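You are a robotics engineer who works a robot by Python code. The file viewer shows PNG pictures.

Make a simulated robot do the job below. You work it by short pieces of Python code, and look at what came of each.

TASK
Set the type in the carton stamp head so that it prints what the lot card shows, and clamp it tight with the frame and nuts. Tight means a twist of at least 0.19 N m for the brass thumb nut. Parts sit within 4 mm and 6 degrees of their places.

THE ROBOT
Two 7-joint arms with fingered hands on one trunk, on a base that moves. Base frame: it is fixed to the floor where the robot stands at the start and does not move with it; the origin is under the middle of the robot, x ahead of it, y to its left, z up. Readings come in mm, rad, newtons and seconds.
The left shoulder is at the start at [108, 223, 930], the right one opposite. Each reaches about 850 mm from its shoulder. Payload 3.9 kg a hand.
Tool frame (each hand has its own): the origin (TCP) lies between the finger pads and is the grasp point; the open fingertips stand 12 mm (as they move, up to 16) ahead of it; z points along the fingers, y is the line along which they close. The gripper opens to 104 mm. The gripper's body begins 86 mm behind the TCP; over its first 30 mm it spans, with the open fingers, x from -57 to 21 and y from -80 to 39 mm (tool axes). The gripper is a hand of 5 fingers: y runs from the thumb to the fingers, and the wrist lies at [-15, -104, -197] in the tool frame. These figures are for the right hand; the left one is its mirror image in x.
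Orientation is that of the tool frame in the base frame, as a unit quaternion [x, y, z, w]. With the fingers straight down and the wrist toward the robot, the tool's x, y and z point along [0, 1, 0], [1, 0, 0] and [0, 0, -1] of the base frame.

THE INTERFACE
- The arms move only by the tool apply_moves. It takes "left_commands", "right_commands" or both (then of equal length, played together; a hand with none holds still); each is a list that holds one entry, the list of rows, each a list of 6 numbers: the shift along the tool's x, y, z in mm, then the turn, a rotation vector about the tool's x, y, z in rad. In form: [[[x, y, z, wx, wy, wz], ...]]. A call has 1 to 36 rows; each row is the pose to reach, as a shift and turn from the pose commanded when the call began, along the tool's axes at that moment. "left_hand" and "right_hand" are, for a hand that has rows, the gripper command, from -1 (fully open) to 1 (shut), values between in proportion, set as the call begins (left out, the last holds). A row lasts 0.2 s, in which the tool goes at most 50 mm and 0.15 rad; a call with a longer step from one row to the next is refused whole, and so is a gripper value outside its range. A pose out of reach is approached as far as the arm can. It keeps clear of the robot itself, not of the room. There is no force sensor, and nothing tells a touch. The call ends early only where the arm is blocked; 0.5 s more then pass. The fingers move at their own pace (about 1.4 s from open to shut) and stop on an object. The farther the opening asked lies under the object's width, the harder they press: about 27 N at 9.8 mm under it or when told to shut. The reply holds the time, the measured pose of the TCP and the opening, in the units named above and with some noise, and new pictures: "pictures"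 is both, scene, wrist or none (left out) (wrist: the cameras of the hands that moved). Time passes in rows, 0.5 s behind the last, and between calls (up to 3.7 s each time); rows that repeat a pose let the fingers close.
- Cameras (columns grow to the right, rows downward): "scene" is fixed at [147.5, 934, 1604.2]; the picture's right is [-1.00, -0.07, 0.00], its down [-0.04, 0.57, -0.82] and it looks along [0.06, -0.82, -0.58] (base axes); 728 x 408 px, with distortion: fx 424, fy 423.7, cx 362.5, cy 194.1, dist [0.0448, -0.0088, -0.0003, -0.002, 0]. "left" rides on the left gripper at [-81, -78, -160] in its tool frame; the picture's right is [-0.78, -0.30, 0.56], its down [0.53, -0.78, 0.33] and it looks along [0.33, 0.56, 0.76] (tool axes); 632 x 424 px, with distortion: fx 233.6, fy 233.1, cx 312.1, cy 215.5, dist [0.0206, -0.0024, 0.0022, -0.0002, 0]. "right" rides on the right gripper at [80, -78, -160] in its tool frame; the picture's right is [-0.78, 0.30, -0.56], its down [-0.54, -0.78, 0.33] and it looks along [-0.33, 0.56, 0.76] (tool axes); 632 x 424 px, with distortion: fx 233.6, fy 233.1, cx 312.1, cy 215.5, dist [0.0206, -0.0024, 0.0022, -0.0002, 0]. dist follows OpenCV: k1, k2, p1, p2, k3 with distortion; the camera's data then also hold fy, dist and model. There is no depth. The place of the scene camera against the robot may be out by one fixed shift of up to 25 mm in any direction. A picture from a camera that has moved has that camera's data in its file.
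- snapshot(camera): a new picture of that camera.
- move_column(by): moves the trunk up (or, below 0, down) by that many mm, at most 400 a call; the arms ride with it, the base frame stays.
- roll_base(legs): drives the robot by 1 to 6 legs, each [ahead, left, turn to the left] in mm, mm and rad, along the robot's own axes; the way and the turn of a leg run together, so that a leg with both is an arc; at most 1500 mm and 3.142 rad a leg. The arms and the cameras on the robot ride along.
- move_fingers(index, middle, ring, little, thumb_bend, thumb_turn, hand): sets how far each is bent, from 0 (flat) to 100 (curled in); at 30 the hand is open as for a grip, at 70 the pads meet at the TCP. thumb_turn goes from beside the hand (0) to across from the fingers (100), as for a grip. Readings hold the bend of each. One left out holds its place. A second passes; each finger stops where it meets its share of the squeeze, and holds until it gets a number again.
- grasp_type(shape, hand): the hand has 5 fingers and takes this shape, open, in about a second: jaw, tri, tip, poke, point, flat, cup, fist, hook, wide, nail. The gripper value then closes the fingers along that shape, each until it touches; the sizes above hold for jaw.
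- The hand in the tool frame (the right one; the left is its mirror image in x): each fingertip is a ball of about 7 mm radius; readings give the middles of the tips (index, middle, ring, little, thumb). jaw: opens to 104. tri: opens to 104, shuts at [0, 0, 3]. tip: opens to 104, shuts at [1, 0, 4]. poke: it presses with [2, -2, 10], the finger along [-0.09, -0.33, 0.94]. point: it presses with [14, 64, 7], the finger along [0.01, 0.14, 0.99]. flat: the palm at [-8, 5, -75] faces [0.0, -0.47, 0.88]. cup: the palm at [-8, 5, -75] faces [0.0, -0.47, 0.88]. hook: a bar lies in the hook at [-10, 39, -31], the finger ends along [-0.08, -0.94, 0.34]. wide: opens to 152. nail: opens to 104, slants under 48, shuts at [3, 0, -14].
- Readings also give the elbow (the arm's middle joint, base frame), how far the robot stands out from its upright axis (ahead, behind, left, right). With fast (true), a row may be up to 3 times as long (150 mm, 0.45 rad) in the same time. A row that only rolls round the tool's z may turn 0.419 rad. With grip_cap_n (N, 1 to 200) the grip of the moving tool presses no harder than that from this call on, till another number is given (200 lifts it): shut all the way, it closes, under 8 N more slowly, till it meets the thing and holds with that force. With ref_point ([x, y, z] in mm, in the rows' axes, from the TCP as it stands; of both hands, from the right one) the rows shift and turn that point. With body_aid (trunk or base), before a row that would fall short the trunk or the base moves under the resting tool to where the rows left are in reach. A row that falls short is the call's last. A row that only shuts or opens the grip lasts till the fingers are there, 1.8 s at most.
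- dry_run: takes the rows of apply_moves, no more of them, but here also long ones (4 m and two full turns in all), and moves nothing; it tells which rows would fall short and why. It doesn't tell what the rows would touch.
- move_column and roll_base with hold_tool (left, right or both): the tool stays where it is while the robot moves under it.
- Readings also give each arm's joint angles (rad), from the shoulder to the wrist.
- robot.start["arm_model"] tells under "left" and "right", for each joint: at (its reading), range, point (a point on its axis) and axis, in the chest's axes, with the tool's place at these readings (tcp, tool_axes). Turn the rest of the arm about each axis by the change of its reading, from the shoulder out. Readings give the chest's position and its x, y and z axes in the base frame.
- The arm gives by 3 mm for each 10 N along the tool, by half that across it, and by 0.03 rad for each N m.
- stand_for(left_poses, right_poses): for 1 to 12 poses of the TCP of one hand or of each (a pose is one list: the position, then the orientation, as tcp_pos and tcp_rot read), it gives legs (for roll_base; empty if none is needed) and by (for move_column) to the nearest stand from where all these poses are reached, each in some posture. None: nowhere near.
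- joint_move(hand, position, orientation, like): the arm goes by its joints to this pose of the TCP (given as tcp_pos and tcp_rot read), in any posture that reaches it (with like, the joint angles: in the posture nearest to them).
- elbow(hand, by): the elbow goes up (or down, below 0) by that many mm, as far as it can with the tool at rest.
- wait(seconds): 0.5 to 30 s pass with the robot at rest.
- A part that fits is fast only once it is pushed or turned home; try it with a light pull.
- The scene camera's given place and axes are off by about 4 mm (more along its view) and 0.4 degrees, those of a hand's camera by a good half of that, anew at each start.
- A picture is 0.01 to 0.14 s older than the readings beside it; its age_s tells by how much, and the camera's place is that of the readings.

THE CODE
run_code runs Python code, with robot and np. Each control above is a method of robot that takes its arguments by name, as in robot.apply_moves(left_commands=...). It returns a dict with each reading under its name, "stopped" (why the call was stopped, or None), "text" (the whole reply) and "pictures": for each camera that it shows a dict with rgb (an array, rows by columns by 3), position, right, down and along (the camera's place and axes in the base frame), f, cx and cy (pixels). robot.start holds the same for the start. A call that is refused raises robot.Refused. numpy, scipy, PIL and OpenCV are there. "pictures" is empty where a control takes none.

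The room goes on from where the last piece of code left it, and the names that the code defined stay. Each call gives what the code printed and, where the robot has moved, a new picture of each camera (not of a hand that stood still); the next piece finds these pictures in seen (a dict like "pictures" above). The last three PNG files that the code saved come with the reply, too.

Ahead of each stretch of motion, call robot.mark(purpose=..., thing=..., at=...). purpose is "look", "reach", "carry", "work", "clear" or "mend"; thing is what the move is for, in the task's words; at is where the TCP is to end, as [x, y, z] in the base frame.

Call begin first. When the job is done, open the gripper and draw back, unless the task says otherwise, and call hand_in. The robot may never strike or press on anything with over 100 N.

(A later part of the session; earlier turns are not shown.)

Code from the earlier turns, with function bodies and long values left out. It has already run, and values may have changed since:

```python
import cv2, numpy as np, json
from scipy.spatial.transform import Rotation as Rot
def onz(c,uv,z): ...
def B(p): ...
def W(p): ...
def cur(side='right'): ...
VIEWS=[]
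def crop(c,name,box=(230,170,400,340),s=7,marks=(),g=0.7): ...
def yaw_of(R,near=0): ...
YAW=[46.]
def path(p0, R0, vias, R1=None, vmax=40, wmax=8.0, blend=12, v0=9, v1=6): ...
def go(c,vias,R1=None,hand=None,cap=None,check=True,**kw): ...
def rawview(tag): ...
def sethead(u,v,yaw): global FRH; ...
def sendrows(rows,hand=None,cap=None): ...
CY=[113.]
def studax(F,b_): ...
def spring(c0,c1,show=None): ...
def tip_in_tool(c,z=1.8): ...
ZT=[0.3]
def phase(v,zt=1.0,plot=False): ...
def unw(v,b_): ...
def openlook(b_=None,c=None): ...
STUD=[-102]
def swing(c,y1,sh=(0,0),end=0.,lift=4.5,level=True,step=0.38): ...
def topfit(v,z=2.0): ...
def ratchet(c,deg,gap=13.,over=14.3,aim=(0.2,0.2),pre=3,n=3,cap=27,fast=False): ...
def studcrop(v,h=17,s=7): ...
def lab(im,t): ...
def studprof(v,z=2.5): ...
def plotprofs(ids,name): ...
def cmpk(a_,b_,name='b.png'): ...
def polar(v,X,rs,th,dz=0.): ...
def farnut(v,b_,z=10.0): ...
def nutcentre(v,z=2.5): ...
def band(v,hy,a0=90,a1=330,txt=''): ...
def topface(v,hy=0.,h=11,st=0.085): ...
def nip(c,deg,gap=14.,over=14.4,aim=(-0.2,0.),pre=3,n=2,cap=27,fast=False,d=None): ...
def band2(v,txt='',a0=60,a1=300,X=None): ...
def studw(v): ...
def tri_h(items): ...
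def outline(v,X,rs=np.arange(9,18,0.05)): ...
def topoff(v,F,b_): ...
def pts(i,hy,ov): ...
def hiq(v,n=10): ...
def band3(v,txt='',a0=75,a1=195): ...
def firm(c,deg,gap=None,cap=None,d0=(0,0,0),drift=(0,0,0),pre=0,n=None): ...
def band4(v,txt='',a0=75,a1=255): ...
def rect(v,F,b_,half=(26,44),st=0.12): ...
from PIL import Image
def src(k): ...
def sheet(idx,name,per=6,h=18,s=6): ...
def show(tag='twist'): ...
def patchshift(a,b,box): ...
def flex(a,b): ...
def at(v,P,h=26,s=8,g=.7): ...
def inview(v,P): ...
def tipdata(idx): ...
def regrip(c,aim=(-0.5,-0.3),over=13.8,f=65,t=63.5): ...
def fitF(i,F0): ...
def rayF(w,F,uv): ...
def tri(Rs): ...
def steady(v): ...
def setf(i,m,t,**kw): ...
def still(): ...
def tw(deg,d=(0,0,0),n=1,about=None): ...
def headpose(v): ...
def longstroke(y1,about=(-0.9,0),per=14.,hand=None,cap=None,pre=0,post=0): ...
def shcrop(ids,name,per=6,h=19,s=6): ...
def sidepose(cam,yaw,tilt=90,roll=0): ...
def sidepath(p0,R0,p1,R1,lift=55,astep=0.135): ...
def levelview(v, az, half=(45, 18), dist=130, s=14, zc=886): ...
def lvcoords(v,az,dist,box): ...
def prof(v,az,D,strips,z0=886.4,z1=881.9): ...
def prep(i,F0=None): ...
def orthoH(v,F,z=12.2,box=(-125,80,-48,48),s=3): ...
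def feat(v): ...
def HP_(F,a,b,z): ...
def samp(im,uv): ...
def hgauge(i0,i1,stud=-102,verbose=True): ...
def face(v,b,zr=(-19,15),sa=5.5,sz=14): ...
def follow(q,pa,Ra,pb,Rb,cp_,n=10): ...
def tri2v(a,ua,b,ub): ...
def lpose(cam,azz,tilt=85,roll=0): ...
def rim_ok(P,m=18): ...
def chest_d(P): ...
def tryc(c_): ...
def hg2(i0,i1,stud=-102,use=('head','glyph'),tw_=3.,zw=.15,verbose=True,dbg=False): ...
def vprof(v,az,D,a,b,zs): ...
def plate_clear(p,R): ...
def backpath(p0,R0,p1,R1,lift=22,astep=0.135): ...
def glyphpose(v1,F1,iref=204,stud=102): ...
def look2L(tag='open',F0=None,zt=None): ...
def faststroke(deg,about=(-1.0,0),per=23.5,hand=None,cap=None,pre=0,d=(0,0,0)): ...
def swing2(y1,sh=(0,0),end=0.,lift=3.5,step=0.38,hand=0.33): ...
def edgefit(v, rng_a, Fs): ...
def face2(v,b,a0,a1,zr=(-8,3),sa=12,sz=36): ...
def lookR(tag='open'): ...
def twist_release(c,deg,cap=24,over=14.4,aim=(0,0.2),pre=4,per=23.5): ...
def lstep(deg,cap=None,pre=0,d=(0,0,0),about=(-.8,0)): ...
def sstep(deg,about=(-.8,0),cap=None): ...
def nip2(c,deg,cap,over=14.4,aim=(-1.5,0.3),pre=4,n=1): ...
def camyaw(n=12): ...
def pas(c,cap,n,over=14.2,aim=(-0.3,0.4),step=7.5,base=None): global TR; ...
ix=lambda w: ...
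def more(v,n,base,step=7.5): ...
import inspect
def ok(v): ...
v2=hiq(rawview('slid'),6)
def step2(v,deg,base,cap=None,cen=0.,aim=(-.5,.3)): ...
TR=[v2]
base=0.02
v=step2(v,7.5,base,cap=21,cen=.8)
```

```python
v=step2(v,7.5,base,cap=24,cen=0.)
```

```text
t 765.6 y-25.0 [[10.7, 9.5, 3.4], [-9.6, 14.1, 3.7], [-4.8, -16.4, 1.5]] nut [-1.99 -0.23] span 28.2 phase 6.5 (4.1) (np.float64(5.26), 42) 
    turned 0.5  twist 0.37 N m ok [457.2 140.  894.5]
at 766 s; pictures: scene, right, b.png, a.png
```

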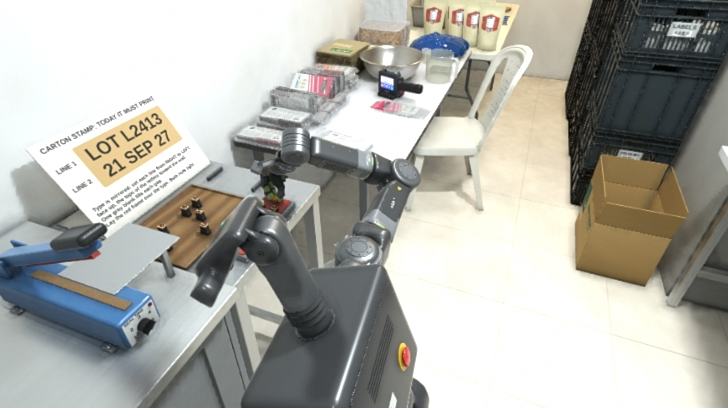

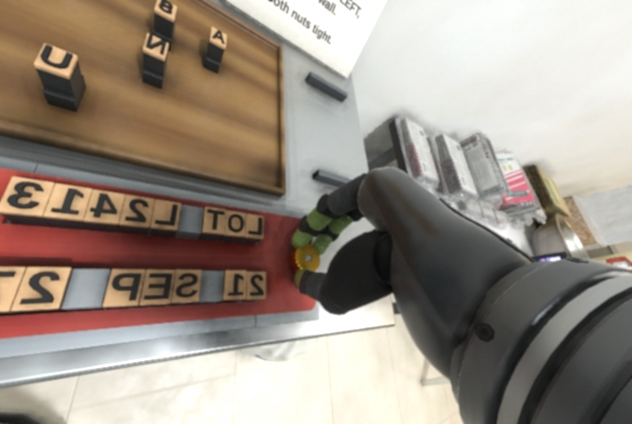

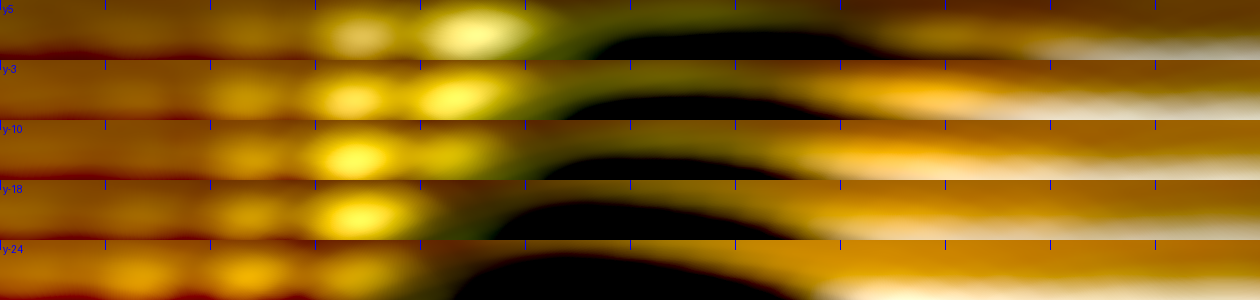

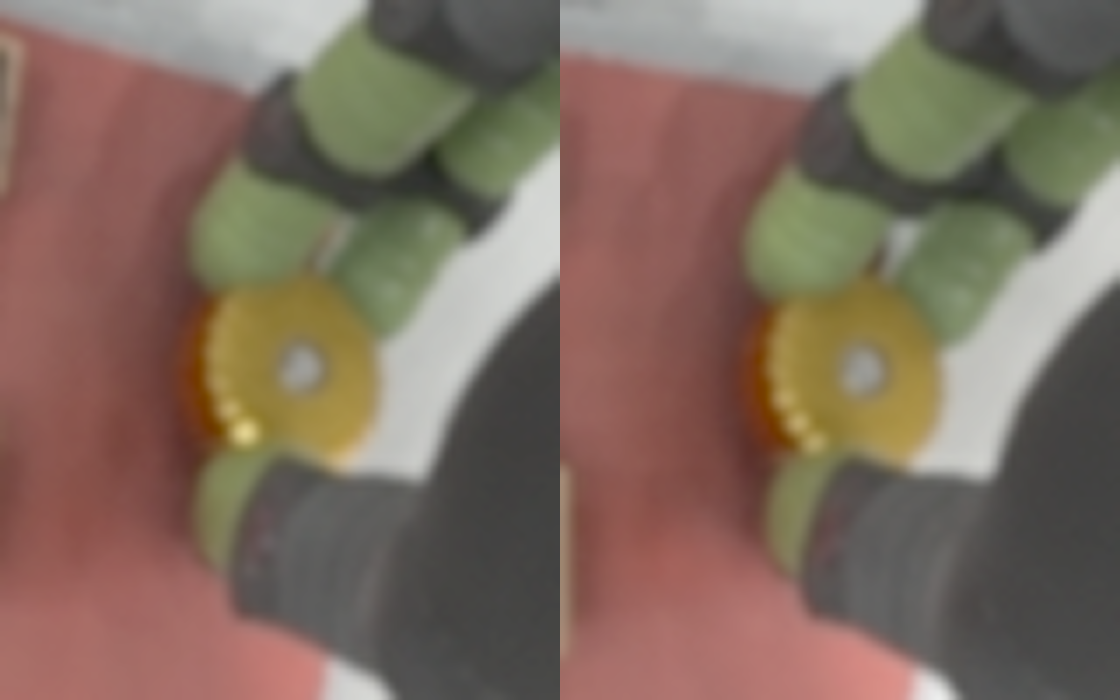

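```python
c0=hiq(rawview('held'),12); VIEWS[-1]=c0
robot.mark(purpose='clear',thing='brass thumb nut',at=[float(x) for x in cur()[0]])
r=sendrows([[0,0,0,0,0,0]],0.33); print(r['time_s'],r['right_fingertips'])
c=hiq(rawview('released'),12); VIEWS[-1]=c
x=spring(c0,c); print(yaw_of(c0['tR']),yaw_of(c['tR']))
c=openlook(-102,c); c['ph']=phase(c,ZT[0]+.7); print('phase',c['ph'],(c['ph'][0]-c['F'][3]-90)%15,studw(c))
```

```text
767.2 [[9.6, 24.7, 3.6], [-9.2, 23.7, 4.0], [-24.2, -7.4, -56.1], [-37.2, -7.8, -64.0], [-0.2, -26.3, 3.5]]
n 154 near 56 turn deg (u,v,z) [ 0.029  0.037 -0.666] TCP shift [-0.17 -1.59  0.07] sd [0.01 0.02 0.01 0.04 0.06 0.09] mad 0.18 -> twist 0.39 N m
-24.33888447426805 -24.91032446351121
frame [465.75   7.6  882.38 -90.1 ] 0 sd [0. 0. 6. 0.] rms 0.00
over frame 13.97 stud axis in tool [-210.57  104.54] stud tip [-0.29 -1.2 ] knurl 5.2 0.2 4.1 tool z [ 0.004  0.002 -1.   ] [[9.6, 24.7, 3.6], [-9.2, 23.7, 4.0], [-0.2, -26.3, 3.5]]
phase (np.float64(5.248774756999768), np.float64(0.1590992205109778), np.float64(4.144974911654533)) 5.348354005460379 (np.float64(4.52), 58)
at 767 s; pictures: scene, right, a.png
```

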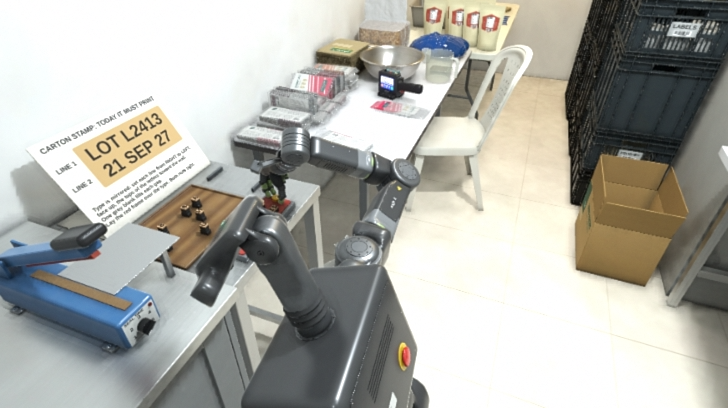

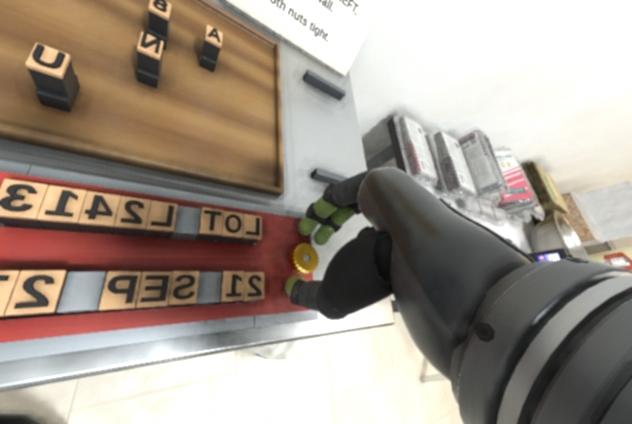

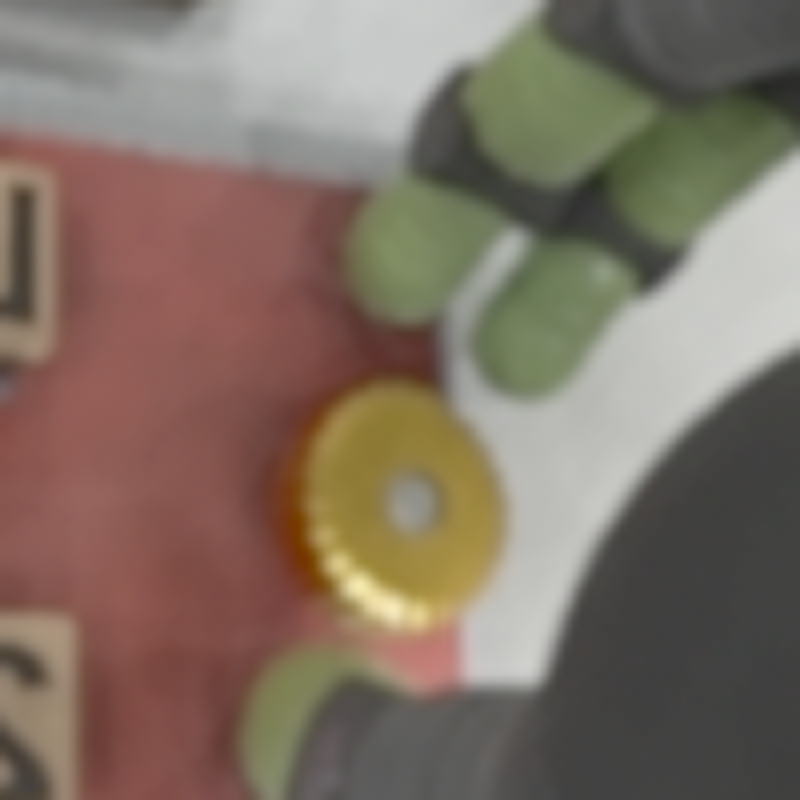

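```python
n1=B(c['tp']+c['tR']@tip_in_tool(c,2.0)[1]); print(n1)
F0=np.array([455.0,243.5,882.3,-88.9,0,0])
for ref in (204,189):
    print(glyphpose(c,F0,ref))
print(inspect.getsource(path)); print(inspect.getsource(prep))
for i in (204,189): print(VIEWS[i]['F'],B(VIEWS[i]['tcp']),yaw_of(VIEWS[i]['R'],20))
for i,w in enumerate(VIEWS):
    try:
        b=B(w['tcp'])
        if i>170 and b[1]>300 and b[2]<905: print(i,w['tag'],'y%.1f'%yaw_of(w['tR'],20),b.round(1),w['tips'][[0,1,4]].tolist(),w.get('n_',np.zeros(3))[:2])
    except Exception as e: pass
```

```text
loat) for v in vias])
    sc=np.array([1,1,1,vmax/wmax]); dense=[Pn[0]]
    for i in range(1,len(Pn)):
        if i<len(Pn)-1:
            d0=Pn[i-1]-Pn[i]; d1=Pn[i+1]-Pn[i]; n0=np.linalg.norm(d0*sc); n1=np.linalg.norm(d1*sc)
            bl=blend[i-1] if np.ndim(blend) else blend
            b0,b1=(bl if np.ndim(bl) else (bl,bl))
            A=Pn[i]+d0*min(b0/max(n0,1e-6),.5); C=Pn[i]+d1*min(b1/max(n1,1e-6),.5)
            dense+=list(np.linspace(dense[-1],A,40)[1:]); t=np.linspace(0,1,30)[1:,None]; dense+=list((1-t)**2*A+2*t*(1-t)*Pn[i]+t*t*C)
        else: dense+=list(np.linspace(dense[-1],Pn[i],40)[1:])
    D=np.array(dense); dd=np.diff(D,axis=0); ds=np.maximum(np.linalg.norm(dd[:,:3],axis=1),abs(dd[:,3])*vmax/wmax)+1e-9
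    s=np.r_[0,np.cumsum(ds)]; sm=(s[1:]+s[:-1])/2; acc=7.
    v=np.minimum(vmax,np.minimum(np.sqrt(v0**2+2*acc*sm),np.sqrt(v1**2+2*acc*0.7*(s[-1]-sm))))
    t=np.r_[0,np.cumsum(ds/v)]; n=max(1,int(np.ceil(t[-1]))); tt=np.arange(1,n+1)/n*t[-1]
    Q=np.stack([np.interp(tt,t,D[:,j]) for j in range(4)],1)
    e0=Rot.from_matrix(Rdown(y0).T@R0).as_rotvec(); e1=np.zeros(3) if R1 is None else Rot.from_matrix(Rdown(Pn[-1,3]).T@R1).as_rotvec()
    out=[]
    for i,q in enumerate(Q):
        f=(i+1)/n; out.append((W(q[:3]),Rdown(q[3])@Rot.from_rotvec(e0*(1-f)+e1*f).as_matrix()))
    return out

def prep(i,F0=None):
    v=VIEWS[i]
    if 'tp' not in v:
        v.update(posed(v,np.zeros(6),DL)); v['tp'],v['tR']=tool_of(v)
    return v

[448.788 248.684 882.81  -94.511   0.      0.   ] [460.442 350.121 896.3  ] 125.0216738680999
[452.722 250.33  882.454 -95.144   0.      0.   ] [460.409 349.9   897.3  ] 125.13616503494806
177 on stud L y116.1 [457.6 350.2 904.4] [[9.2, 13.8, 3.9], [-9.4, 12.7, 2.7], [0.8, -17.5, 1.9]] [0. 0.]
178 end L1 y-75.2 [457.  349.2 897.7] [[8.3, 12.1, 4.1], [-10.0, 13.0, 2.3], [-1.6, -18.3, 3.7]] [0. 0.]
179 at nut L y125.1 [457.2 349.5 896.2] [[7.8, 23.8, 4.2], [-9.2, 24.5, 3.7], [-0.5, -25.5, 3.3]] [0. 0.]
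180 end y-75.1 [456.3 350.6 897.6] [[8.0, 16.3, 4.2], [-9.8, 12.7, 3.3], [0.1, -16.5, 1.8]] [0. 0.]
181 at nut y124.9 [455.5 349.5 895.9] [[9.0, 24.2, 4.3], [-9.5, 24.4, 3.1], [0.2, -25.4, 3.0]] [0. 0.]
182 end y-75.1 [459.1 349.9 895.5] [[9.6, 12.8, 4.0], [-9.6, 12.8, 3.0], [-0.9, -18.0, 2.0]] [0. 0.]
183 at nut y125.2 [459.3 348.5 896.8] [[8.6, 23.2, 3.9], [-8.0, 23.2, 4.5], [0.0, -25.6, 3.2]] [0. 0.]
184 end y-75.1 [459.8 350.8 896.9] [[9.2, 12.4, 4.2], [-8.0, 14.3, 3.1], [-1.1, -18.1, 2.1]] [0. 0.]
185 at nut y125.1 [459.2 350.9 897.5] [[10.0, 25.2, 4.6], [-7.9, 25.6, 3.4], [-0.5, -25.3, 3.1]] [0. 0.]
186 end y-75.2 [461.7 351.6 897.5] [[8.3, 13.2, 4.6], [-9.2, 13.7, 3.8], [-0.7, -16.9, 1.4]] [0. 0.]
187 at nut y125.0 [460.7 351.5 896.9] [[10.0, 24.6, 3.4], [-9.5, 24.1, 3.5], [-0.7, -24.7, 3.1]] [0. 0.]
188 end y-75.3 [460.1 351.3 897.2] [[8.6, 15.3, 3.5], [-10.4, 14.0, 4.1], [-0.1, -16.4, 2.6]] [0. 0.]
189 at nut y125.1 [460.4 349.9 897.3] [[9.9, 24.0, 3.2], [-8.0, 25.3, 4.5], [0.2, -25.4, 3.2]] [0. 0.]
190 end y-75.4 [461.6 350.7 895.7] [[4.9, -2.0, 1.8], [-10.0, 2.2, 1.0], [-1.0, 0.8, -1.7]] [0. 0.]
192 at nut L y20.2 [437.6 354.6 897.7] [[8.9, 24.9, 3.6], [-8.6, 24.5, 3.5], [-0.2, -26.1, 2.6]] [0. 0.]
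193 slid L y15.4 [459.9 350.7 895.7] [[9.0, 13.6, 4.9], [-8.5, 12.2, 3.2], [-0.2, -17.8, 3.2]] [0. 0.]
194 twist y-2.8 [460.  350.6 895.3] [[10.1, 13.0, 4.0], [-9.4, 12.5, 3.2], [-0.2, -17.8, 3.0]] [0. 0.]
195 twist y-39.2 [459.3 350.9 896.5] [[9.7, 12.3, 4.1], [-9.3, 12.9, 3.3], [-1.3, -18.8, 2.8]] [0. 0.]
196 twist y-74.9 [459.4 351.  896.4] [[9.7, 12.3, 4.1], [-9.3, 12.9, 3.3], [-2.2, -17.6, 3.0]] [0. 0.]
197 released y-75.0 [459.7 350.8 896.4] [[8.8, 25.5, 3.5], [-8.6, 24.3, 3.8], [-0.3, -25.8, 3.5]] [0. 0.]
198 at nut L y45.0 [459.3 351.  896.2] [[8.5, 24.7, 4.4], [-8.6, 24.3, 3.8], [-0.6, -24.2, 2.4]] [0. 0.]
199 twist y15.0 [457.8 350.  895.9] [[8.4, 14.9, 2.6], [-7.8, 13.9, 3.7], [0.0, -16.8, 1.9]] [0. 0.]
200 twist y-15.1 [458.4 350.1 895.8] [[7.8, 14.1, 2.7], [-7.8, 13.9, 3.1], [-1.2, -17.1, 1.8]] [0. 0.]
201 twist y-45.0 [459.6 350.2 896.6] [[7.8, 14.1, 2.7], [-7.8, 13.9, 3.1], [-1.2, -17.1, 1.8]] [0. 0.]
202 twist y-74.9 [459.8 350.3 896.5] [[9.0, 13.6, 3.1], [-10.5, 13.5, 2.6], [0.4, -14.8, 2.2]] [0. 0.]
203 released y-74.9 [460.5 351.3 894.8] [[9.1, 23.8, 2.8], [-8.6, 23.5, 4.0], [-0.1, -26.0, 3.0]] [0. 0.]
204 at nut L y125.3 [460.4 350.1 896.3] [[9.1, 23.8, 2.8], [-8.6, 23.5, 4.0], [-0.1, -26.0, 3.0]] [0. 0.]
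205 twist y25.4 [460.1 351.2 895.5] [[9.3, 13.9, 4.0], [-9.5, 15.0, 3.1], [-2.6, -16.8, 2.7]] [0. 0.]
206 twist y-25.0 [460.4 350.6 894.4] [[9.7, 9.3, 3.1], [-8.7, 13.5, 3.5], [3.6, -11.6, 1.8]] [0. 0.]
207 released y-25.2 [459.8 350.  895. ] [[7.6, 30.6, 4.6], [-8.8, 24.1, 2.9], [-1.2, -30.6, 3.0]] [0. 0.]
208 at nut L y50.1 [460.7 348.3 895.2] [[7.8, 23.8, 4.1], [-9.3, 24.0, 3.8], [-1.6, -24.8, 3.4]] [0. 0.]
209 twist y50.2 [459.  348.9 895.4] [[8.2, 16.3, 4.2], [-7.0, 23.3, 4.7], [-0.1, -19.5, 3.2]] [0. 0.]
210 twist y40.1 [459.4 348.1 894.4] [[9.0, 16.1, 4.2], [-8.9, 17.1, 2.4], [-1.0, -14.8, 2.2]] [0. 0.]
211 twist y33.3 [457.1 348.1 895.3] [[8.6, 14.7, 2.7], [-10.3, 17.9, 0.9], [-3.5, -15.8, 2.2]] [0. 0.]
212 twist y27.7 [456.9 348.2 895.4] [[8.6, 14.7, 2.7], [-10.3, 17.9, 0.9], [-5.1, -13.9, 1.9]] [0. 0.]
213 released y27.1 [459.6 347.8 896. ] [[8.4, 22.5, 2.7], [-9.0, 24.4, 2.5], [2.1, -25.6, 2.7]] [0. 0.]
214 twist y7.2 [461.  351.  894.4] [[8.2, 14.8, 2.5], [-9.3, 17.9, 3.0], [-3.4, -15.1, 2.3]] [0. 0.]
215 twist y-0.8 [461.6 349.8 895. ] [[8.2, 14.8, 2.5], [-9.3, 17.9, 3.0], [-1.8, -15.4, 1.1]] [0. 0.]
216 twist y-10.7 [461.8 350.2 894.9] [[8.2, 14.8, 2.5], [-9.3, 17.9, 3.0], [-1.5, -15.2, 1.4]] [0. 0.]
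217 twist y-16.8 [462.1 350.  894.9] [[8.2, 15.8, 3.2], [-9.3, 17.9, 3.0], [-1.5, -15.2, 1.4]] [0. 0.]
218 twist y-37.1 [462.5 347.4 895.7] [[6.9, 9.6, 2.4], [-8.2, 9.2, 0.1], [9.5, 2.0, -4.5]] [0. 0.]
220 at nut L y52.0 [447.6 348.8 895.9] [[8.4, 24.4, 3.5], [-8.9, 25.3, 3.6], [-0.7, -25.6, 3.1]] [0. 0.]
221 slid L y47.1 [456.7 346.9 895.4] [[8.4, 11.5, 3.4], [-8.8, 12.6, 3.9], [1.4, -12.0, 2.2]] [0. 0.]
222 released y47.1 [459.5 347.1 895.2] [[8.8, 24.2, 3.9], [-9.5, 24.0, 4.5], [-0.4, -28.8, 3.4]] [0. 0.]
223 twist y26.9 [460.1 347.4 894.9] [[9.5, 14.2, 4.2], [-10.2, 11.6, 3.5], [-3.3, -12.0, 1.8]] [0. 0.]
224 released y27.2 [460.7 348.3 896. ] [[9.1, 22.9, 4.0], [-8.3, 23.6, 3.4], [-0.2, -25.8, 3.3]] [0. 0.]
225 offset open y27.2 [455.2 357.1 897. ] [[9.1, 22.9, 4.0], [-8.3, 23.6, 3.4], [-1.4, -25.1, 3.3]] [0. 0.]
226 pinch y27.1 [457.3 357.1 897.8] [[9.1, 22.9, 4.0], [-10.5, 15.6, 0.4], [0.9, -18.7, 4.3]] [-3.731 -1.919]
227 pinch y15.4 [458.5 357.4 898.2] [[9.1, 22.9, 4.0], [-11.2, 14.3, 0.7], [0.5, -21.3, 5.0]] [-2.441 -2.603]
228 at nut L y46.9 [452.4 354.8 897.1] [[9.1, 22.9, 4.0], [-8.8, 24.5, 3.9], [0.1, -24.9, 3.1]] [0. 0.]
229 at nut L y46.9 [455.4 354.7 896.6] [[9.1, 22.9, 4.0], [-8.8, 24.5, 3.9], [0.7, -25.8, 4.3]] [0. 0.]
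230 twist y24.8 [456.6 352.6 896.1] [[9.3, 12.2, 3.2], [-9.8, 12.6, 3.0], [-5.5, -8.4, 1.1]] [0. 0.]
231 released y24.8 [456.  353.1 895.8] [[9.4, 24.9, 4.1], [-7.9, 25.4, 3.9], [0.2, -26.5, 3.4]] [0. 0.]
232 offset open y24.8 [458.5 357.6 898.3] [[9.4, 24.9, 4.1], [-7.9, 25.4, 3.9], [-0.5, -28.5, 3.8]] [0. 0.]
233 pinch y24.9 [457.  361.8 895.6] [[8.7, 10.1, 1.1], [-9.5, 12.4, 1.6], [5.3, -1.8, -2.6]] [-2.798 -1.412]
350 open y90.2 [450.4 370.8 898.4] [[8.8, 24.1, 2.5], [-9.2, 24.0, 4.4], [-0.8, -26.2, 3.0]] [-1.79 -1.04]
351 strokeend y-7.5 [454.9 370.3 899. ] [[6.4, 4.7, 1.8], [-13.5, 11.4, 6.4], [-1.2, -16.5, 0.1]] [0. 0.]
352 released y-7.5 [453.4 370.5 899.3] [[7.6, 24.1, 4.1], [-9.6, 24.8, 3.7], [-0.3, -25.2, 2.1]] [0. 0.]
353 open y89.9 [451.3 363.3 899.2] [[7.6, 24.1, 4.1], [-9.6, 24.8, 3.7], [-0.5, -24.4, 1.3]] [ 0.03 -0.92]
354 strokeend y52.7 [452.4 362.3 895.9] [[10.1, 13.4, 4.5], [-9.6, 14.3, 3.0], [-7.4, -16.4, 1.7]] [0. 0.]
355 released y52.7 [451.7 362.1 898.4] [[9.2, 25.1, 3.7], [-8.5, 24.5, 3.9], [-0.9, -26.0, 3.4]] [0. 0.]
at 767 s; pictures: none, as the robot has not moved
```

```python
print(n1)
Fs=[glyphpose(c,F0,ref) for ref in (204,189)]
for f in Fs: print(f)
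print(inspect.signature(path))
Fg=np.mean([f[0] for f in Fs],0)
print(B(studax(Fg,-102)),B(studax(Fg,102)))
# nut 2 directly from the picture after the slide
w=VIEWS[409]
crop(w,'a.png',box=(0,30,100,110),s=8,g=.8); None
```

```text
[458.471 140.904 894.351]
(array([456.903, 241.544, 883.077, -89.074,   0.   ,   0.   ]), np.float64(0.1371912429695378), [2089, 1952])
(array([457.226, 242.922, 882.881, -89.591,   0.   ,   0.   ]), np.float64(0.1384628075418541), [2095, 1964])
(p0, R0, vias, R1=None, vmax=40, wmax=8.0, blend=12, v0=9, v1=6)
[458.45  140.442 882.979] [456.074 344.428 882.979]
at 767 s; pictures: a.png
```

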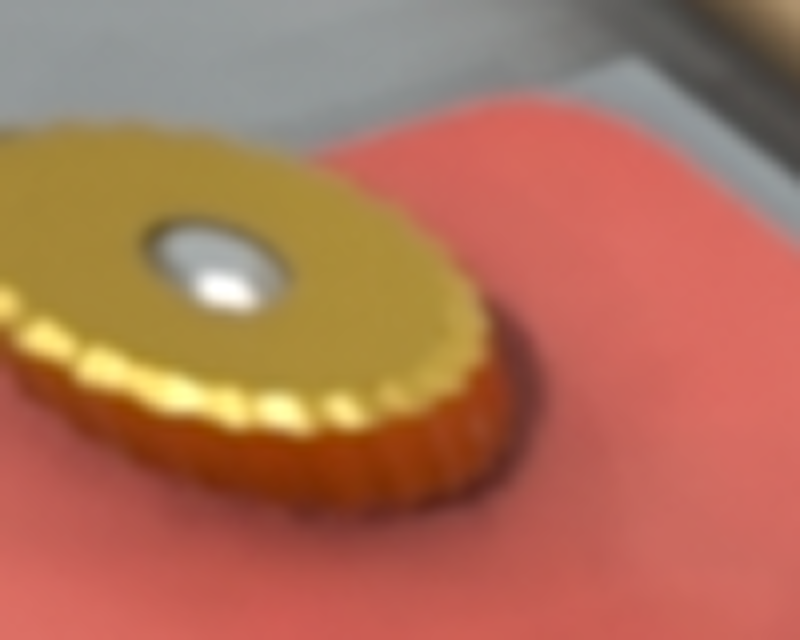

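```python
X=B(np.array(onz(VIEWS[409],np.array([26.6,62.6]),894.5)).ravel()); print('nut 2 from picture',X)
sethead(457.1,242.4,0.7); STUD[0]=102
tg=np.array([456.1,344.7,897.3])
robot.mark(purpose='reach',thing='second brass thumb nut',at=[float(x) for x in W(tg)])
p=B(c['tp']); print(p)
r=go(c,[(p[0],p[1],920,-25),(tg[0],tg[1],920,15),(tg[0],tg[1],tg[2],15)],hand=0.33,blend=[(10,20),(20,9)])
CY[0]=15.; YAW[0]=15.
c=look2L(); crop(c,'a.png',box=(255,195,355,295),s=8,g=.6); print(yaw_of(c['tR']))
```

```text
nut 2 from picture [453.85  344.912 894.5  ]
[459.621 140.804 896.356]
t 769.9 B [454.8 343.5 897.1] err [-1.3 -1.2 -0.2] rot err deg [-0.32 -0.35 -0.16] gap 35.1 tips [9.6, 24.7, 3.6] [-0.2, -26.3, 3.5] q [2.035, 1.274, -1.019, 2.349, 1.539, -1.641, 0.922] stopped None
11 rows
F [455.28 239.34 882.74 -89.39] over 14.74 nut [ 1.17 -2.03] knurl 3.5 3.7 2.7 (np.float64(5.02), 50) tcp [454.8 343.5 897.1]
14.819119824157323
at 770 s; pictures: scene, right, a.png
```

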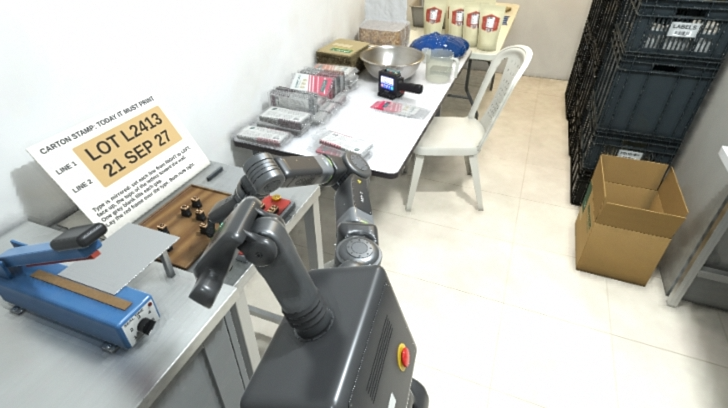

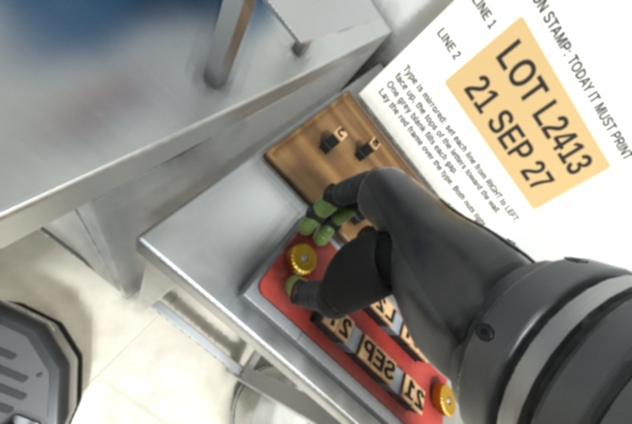

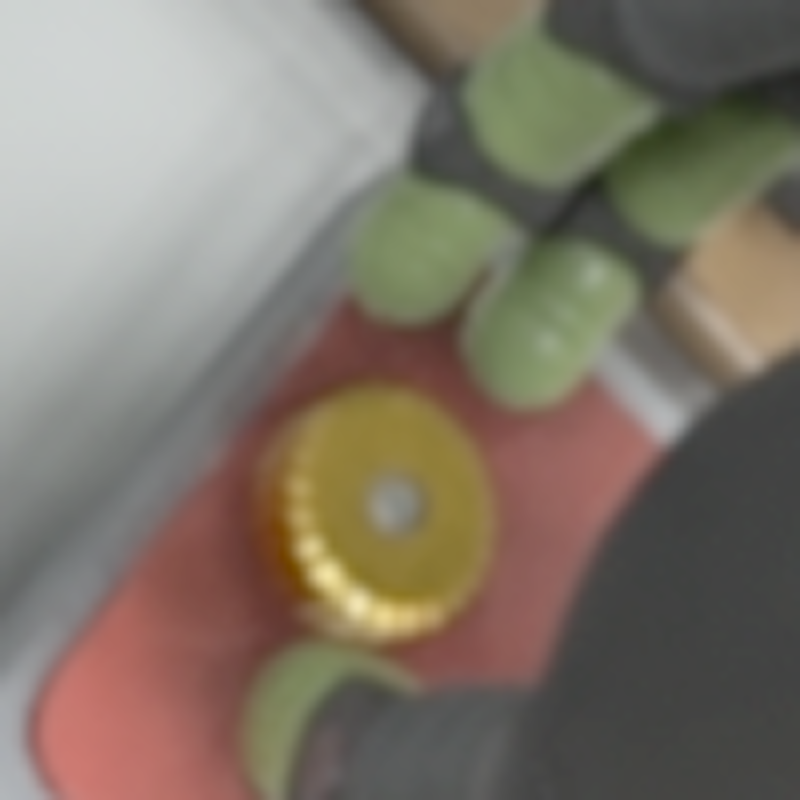

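```python
CY[0]=14.91
d=np.r_[c['n_'][:2]-(-.3,.3),c['over']-14.4]; print(d); ZT[0]-=d[2]
robot.mark(purpose='work',thing='second brass thumb nut',at=[float(x) for x in c['tcp']+c['tR']@d])
r=sendrows([np.r_[d,0,0,0]]*2,1,12); print(r['stopped'],r['right_fingertips'])
v=hiq(rawview('grip'),6); VIEWS[-1]=v; v['n_']=tip_in_tool(v,ZT[0])[1]; v['ph']=phase(v,ZT[0]+.7); print(v['n_'],v['ph'],studw(v),ok(v),yaw_of(v['tR'])); TR=[v]; base=0.
if ok(v): v=step2(v,7.5,base,cen=.5)
if ok(v): v=step2(v,7.5,base)
```

```text
[ 1.47  -2.33   0.343]
None [[9.3, 14.9, 4.1], [-9.1, 14.7, 4.0], [-24.8, -6.7, -60.4], [-34.6, -7.6, -65.8], [-1.4, -16.6, 3.1]]
[-0.36  0.94  2.2 ] (np.float64(4.249347271085536), np.float64(4.400841769945078), np.float64(5.781145710514378)) (np.float64(5.93), 11) True 14.848505501140457
t 772.4 y7.4 [[7.7, 15.3, 3.8], [-7.6, 16.6, 3.6], [-1.9, -16.9, 2.6]] nut [-0.95  0.88] span 32.9 phase 5.2 (7.2) (np.float64(6.0), 5) 
    turned -1.0  twist 0.03 N m ok [453.5 344.4 893.1]
t 773.0 y-0.1 [[7.7, 15.3, 3.8], [-7.6, 16.6, 3.6], [-0.9, -17.2, 3.7]] nut [-0.99  0.88] span 33.1 phase 5.1 (3.7) (np.float64(5.23), 31) 
    turned 0.1  twist 0.05 N m ok [453.1 344.9 893.4]
at 773 s; pictures: scene, right, b.png, a.png
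```

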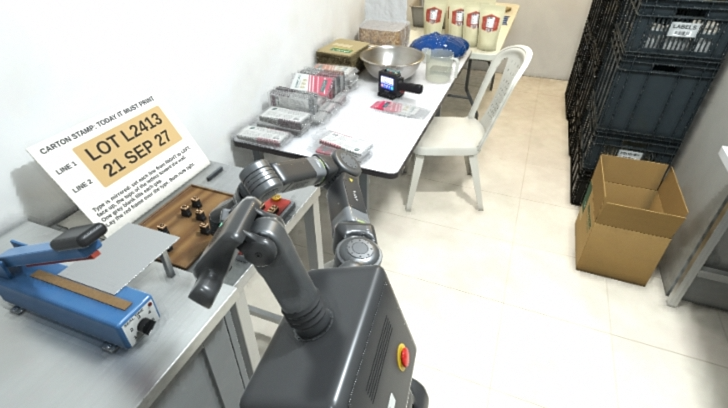

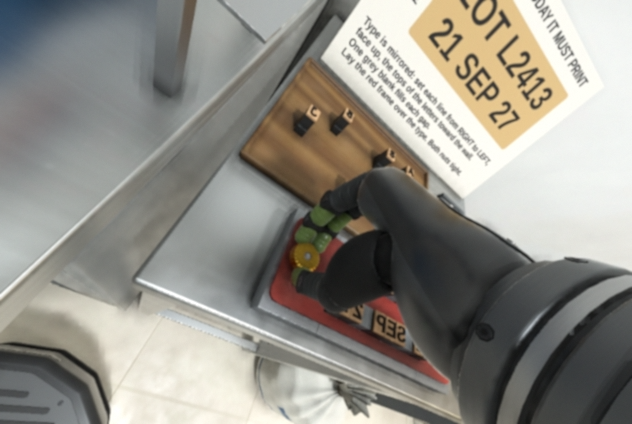

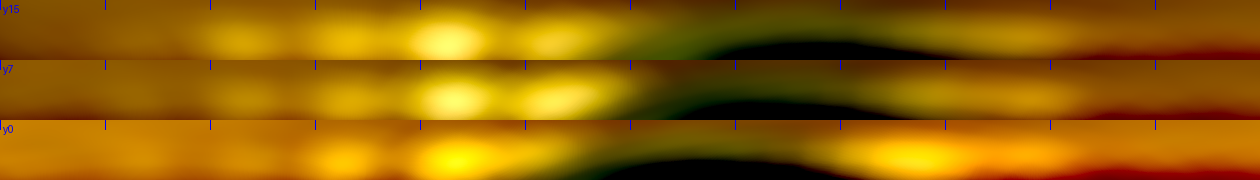

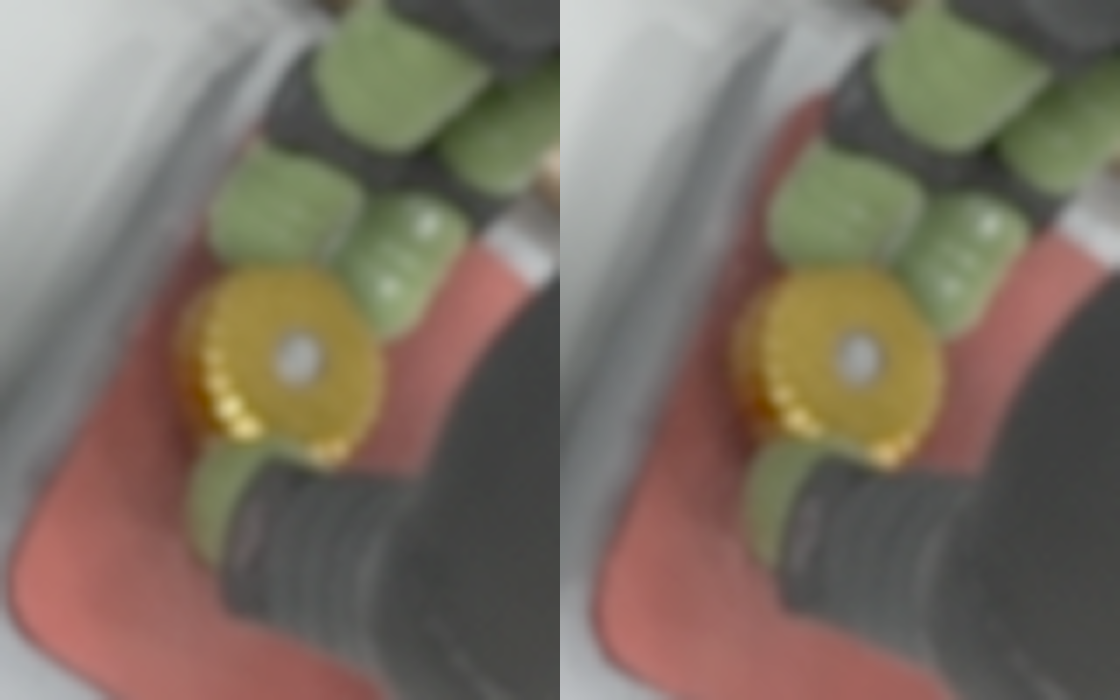

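```python
v=step2(v,7.5,base,cap=21)
```

```text
t 773.7 y-7.6 [[9.6, 14.0, 2.7], [-9.2, 14.0, 3.7], [-2.4, -15.6, 1.9]] nut [-1.05  1.69] span 29.6 phase 5.7 (4.1) (np.float64(4.4), 23) 
    turned -0.6  twist -0.10 N m ok [454.6 343.5 894.1]
at 774 s; pictures: scene, right, b.png, a.png
```

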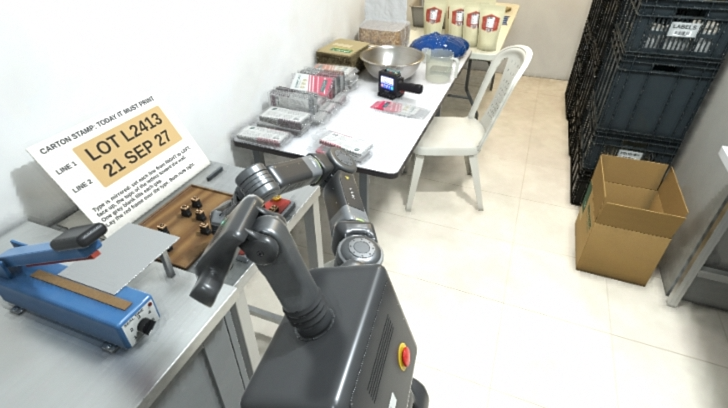

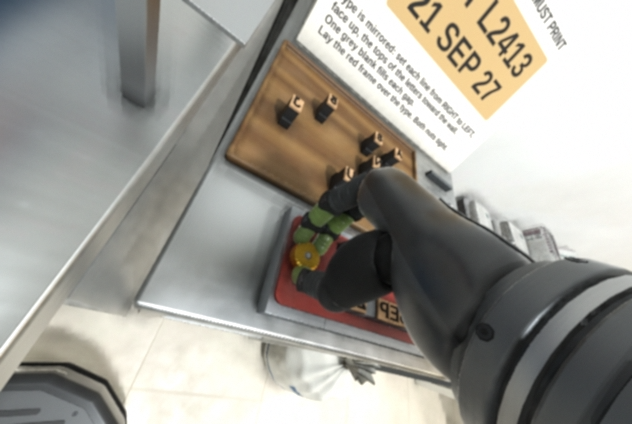

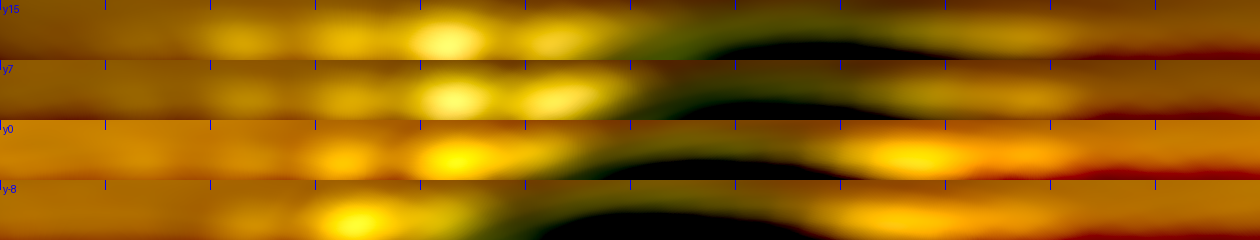

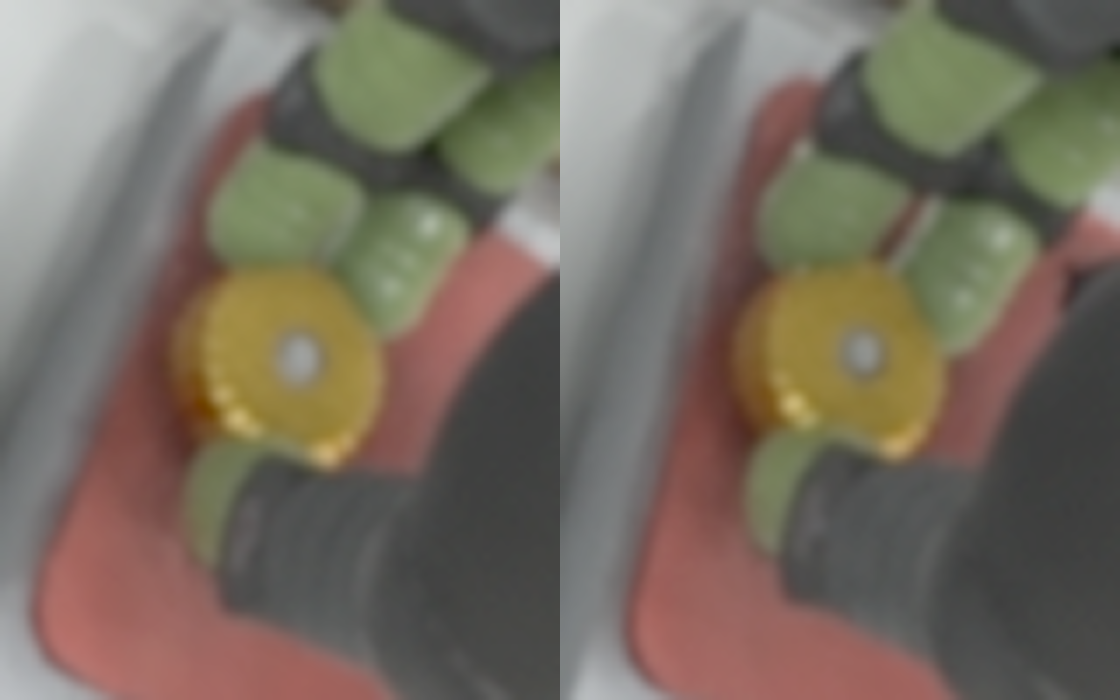

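```python
v=step2(v,7.5,base,cap=24)
if ok(v) and v['tips'][4,0]-v['n_'][0]>-3.2 and abs(v['n_'][0])<3: v=step2(v,7.5,base)
```

```text
t 774.4 y-15.1 [[9.7, 13.0, 3.1], [-7.1, 15.3, 3.6], [-2.6, -16.9, 2.3]] nut [-0.9  1. ] span 31.0 phase 4.8 (3.5) (np.float64(5.31), 15) 
    turned 0.9  twist 0.02 N m ok [453.7 343.6 893.6]
t 775.2 y-22.6 [[9.7, 13.0, 3.1], [-9.3, 14.9, 3.3], [-5.3, -16.0, 1.8]] nut [-1.72  1.33] span 29.9 phase 4.0 (3.9) (np.float64(4.83), 37) 
    turned 0.8  twist 0.25 N m ok [453.5 343.1 892.7]
at 775 s; pictures: scene, right, b.png, a.png
```

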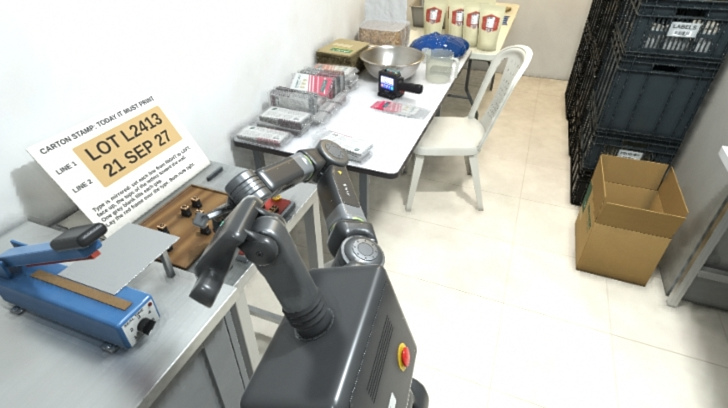

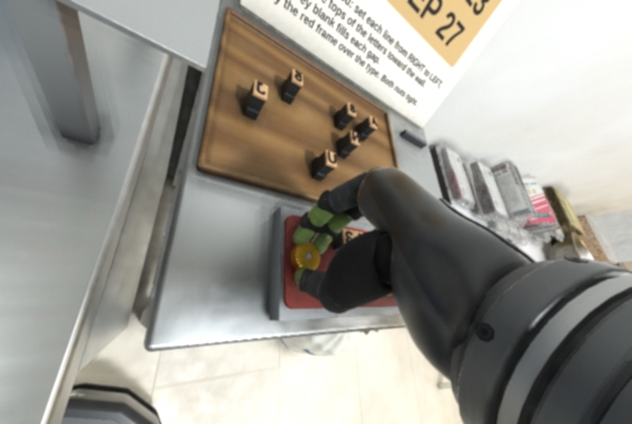

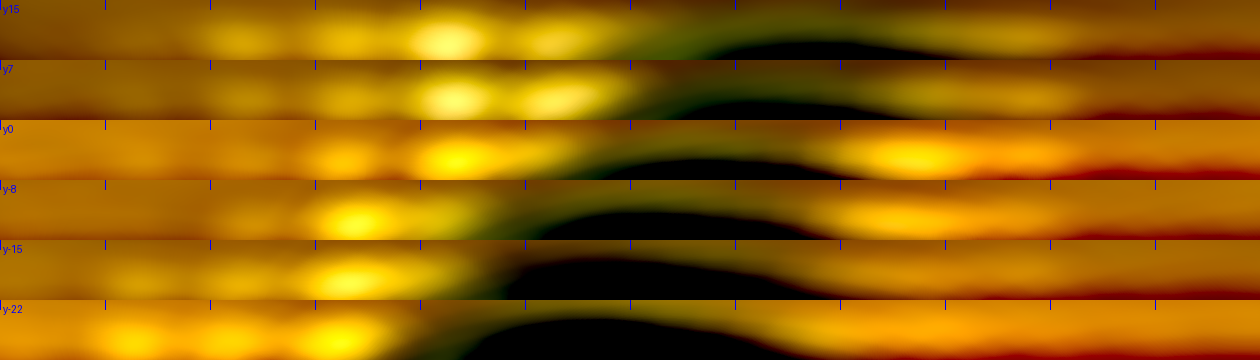

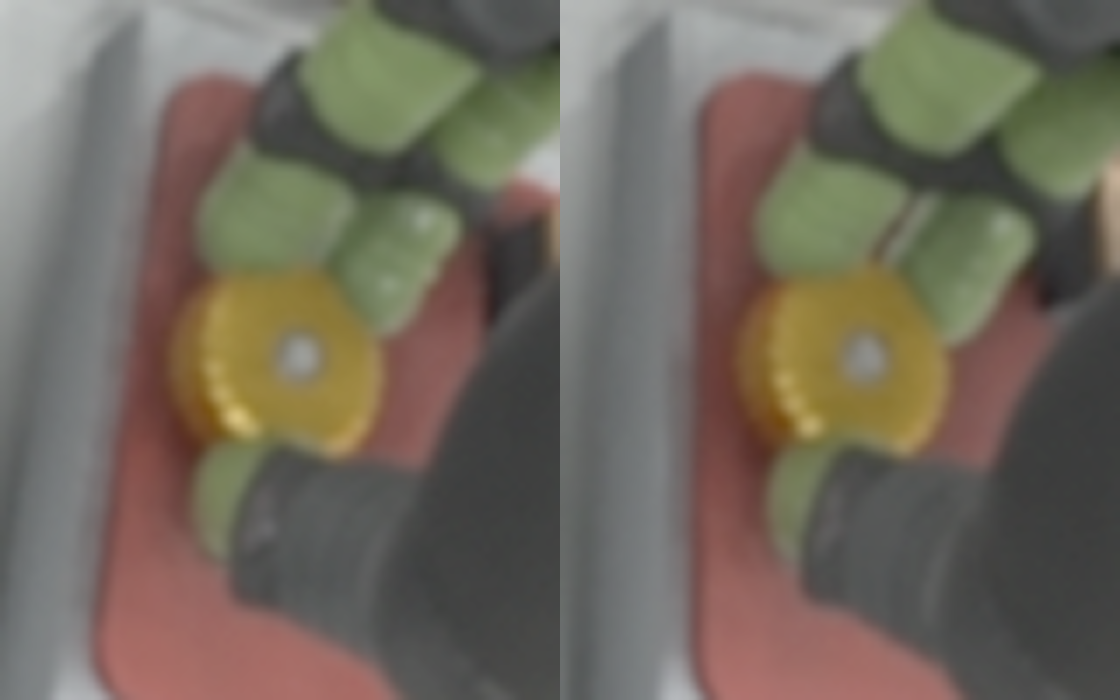

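```python
v=step2(v,4.5,base)
```

```text
t 775.8 y-27.1 [[8.5, 14.9, 4.5], [-8.6, 11.8, 3.0], [-2.9, -16.0, 2.2]] nut [2.66 1.08] span 29.4 phase 4.9 (3.0) (np.float64(6.44), 5) 
    turned -0.9  twist -0.14 N m NOT OK [454.5 344.3 892.6]
at 776 s; pictures: scene, right, b.png, a.png
```

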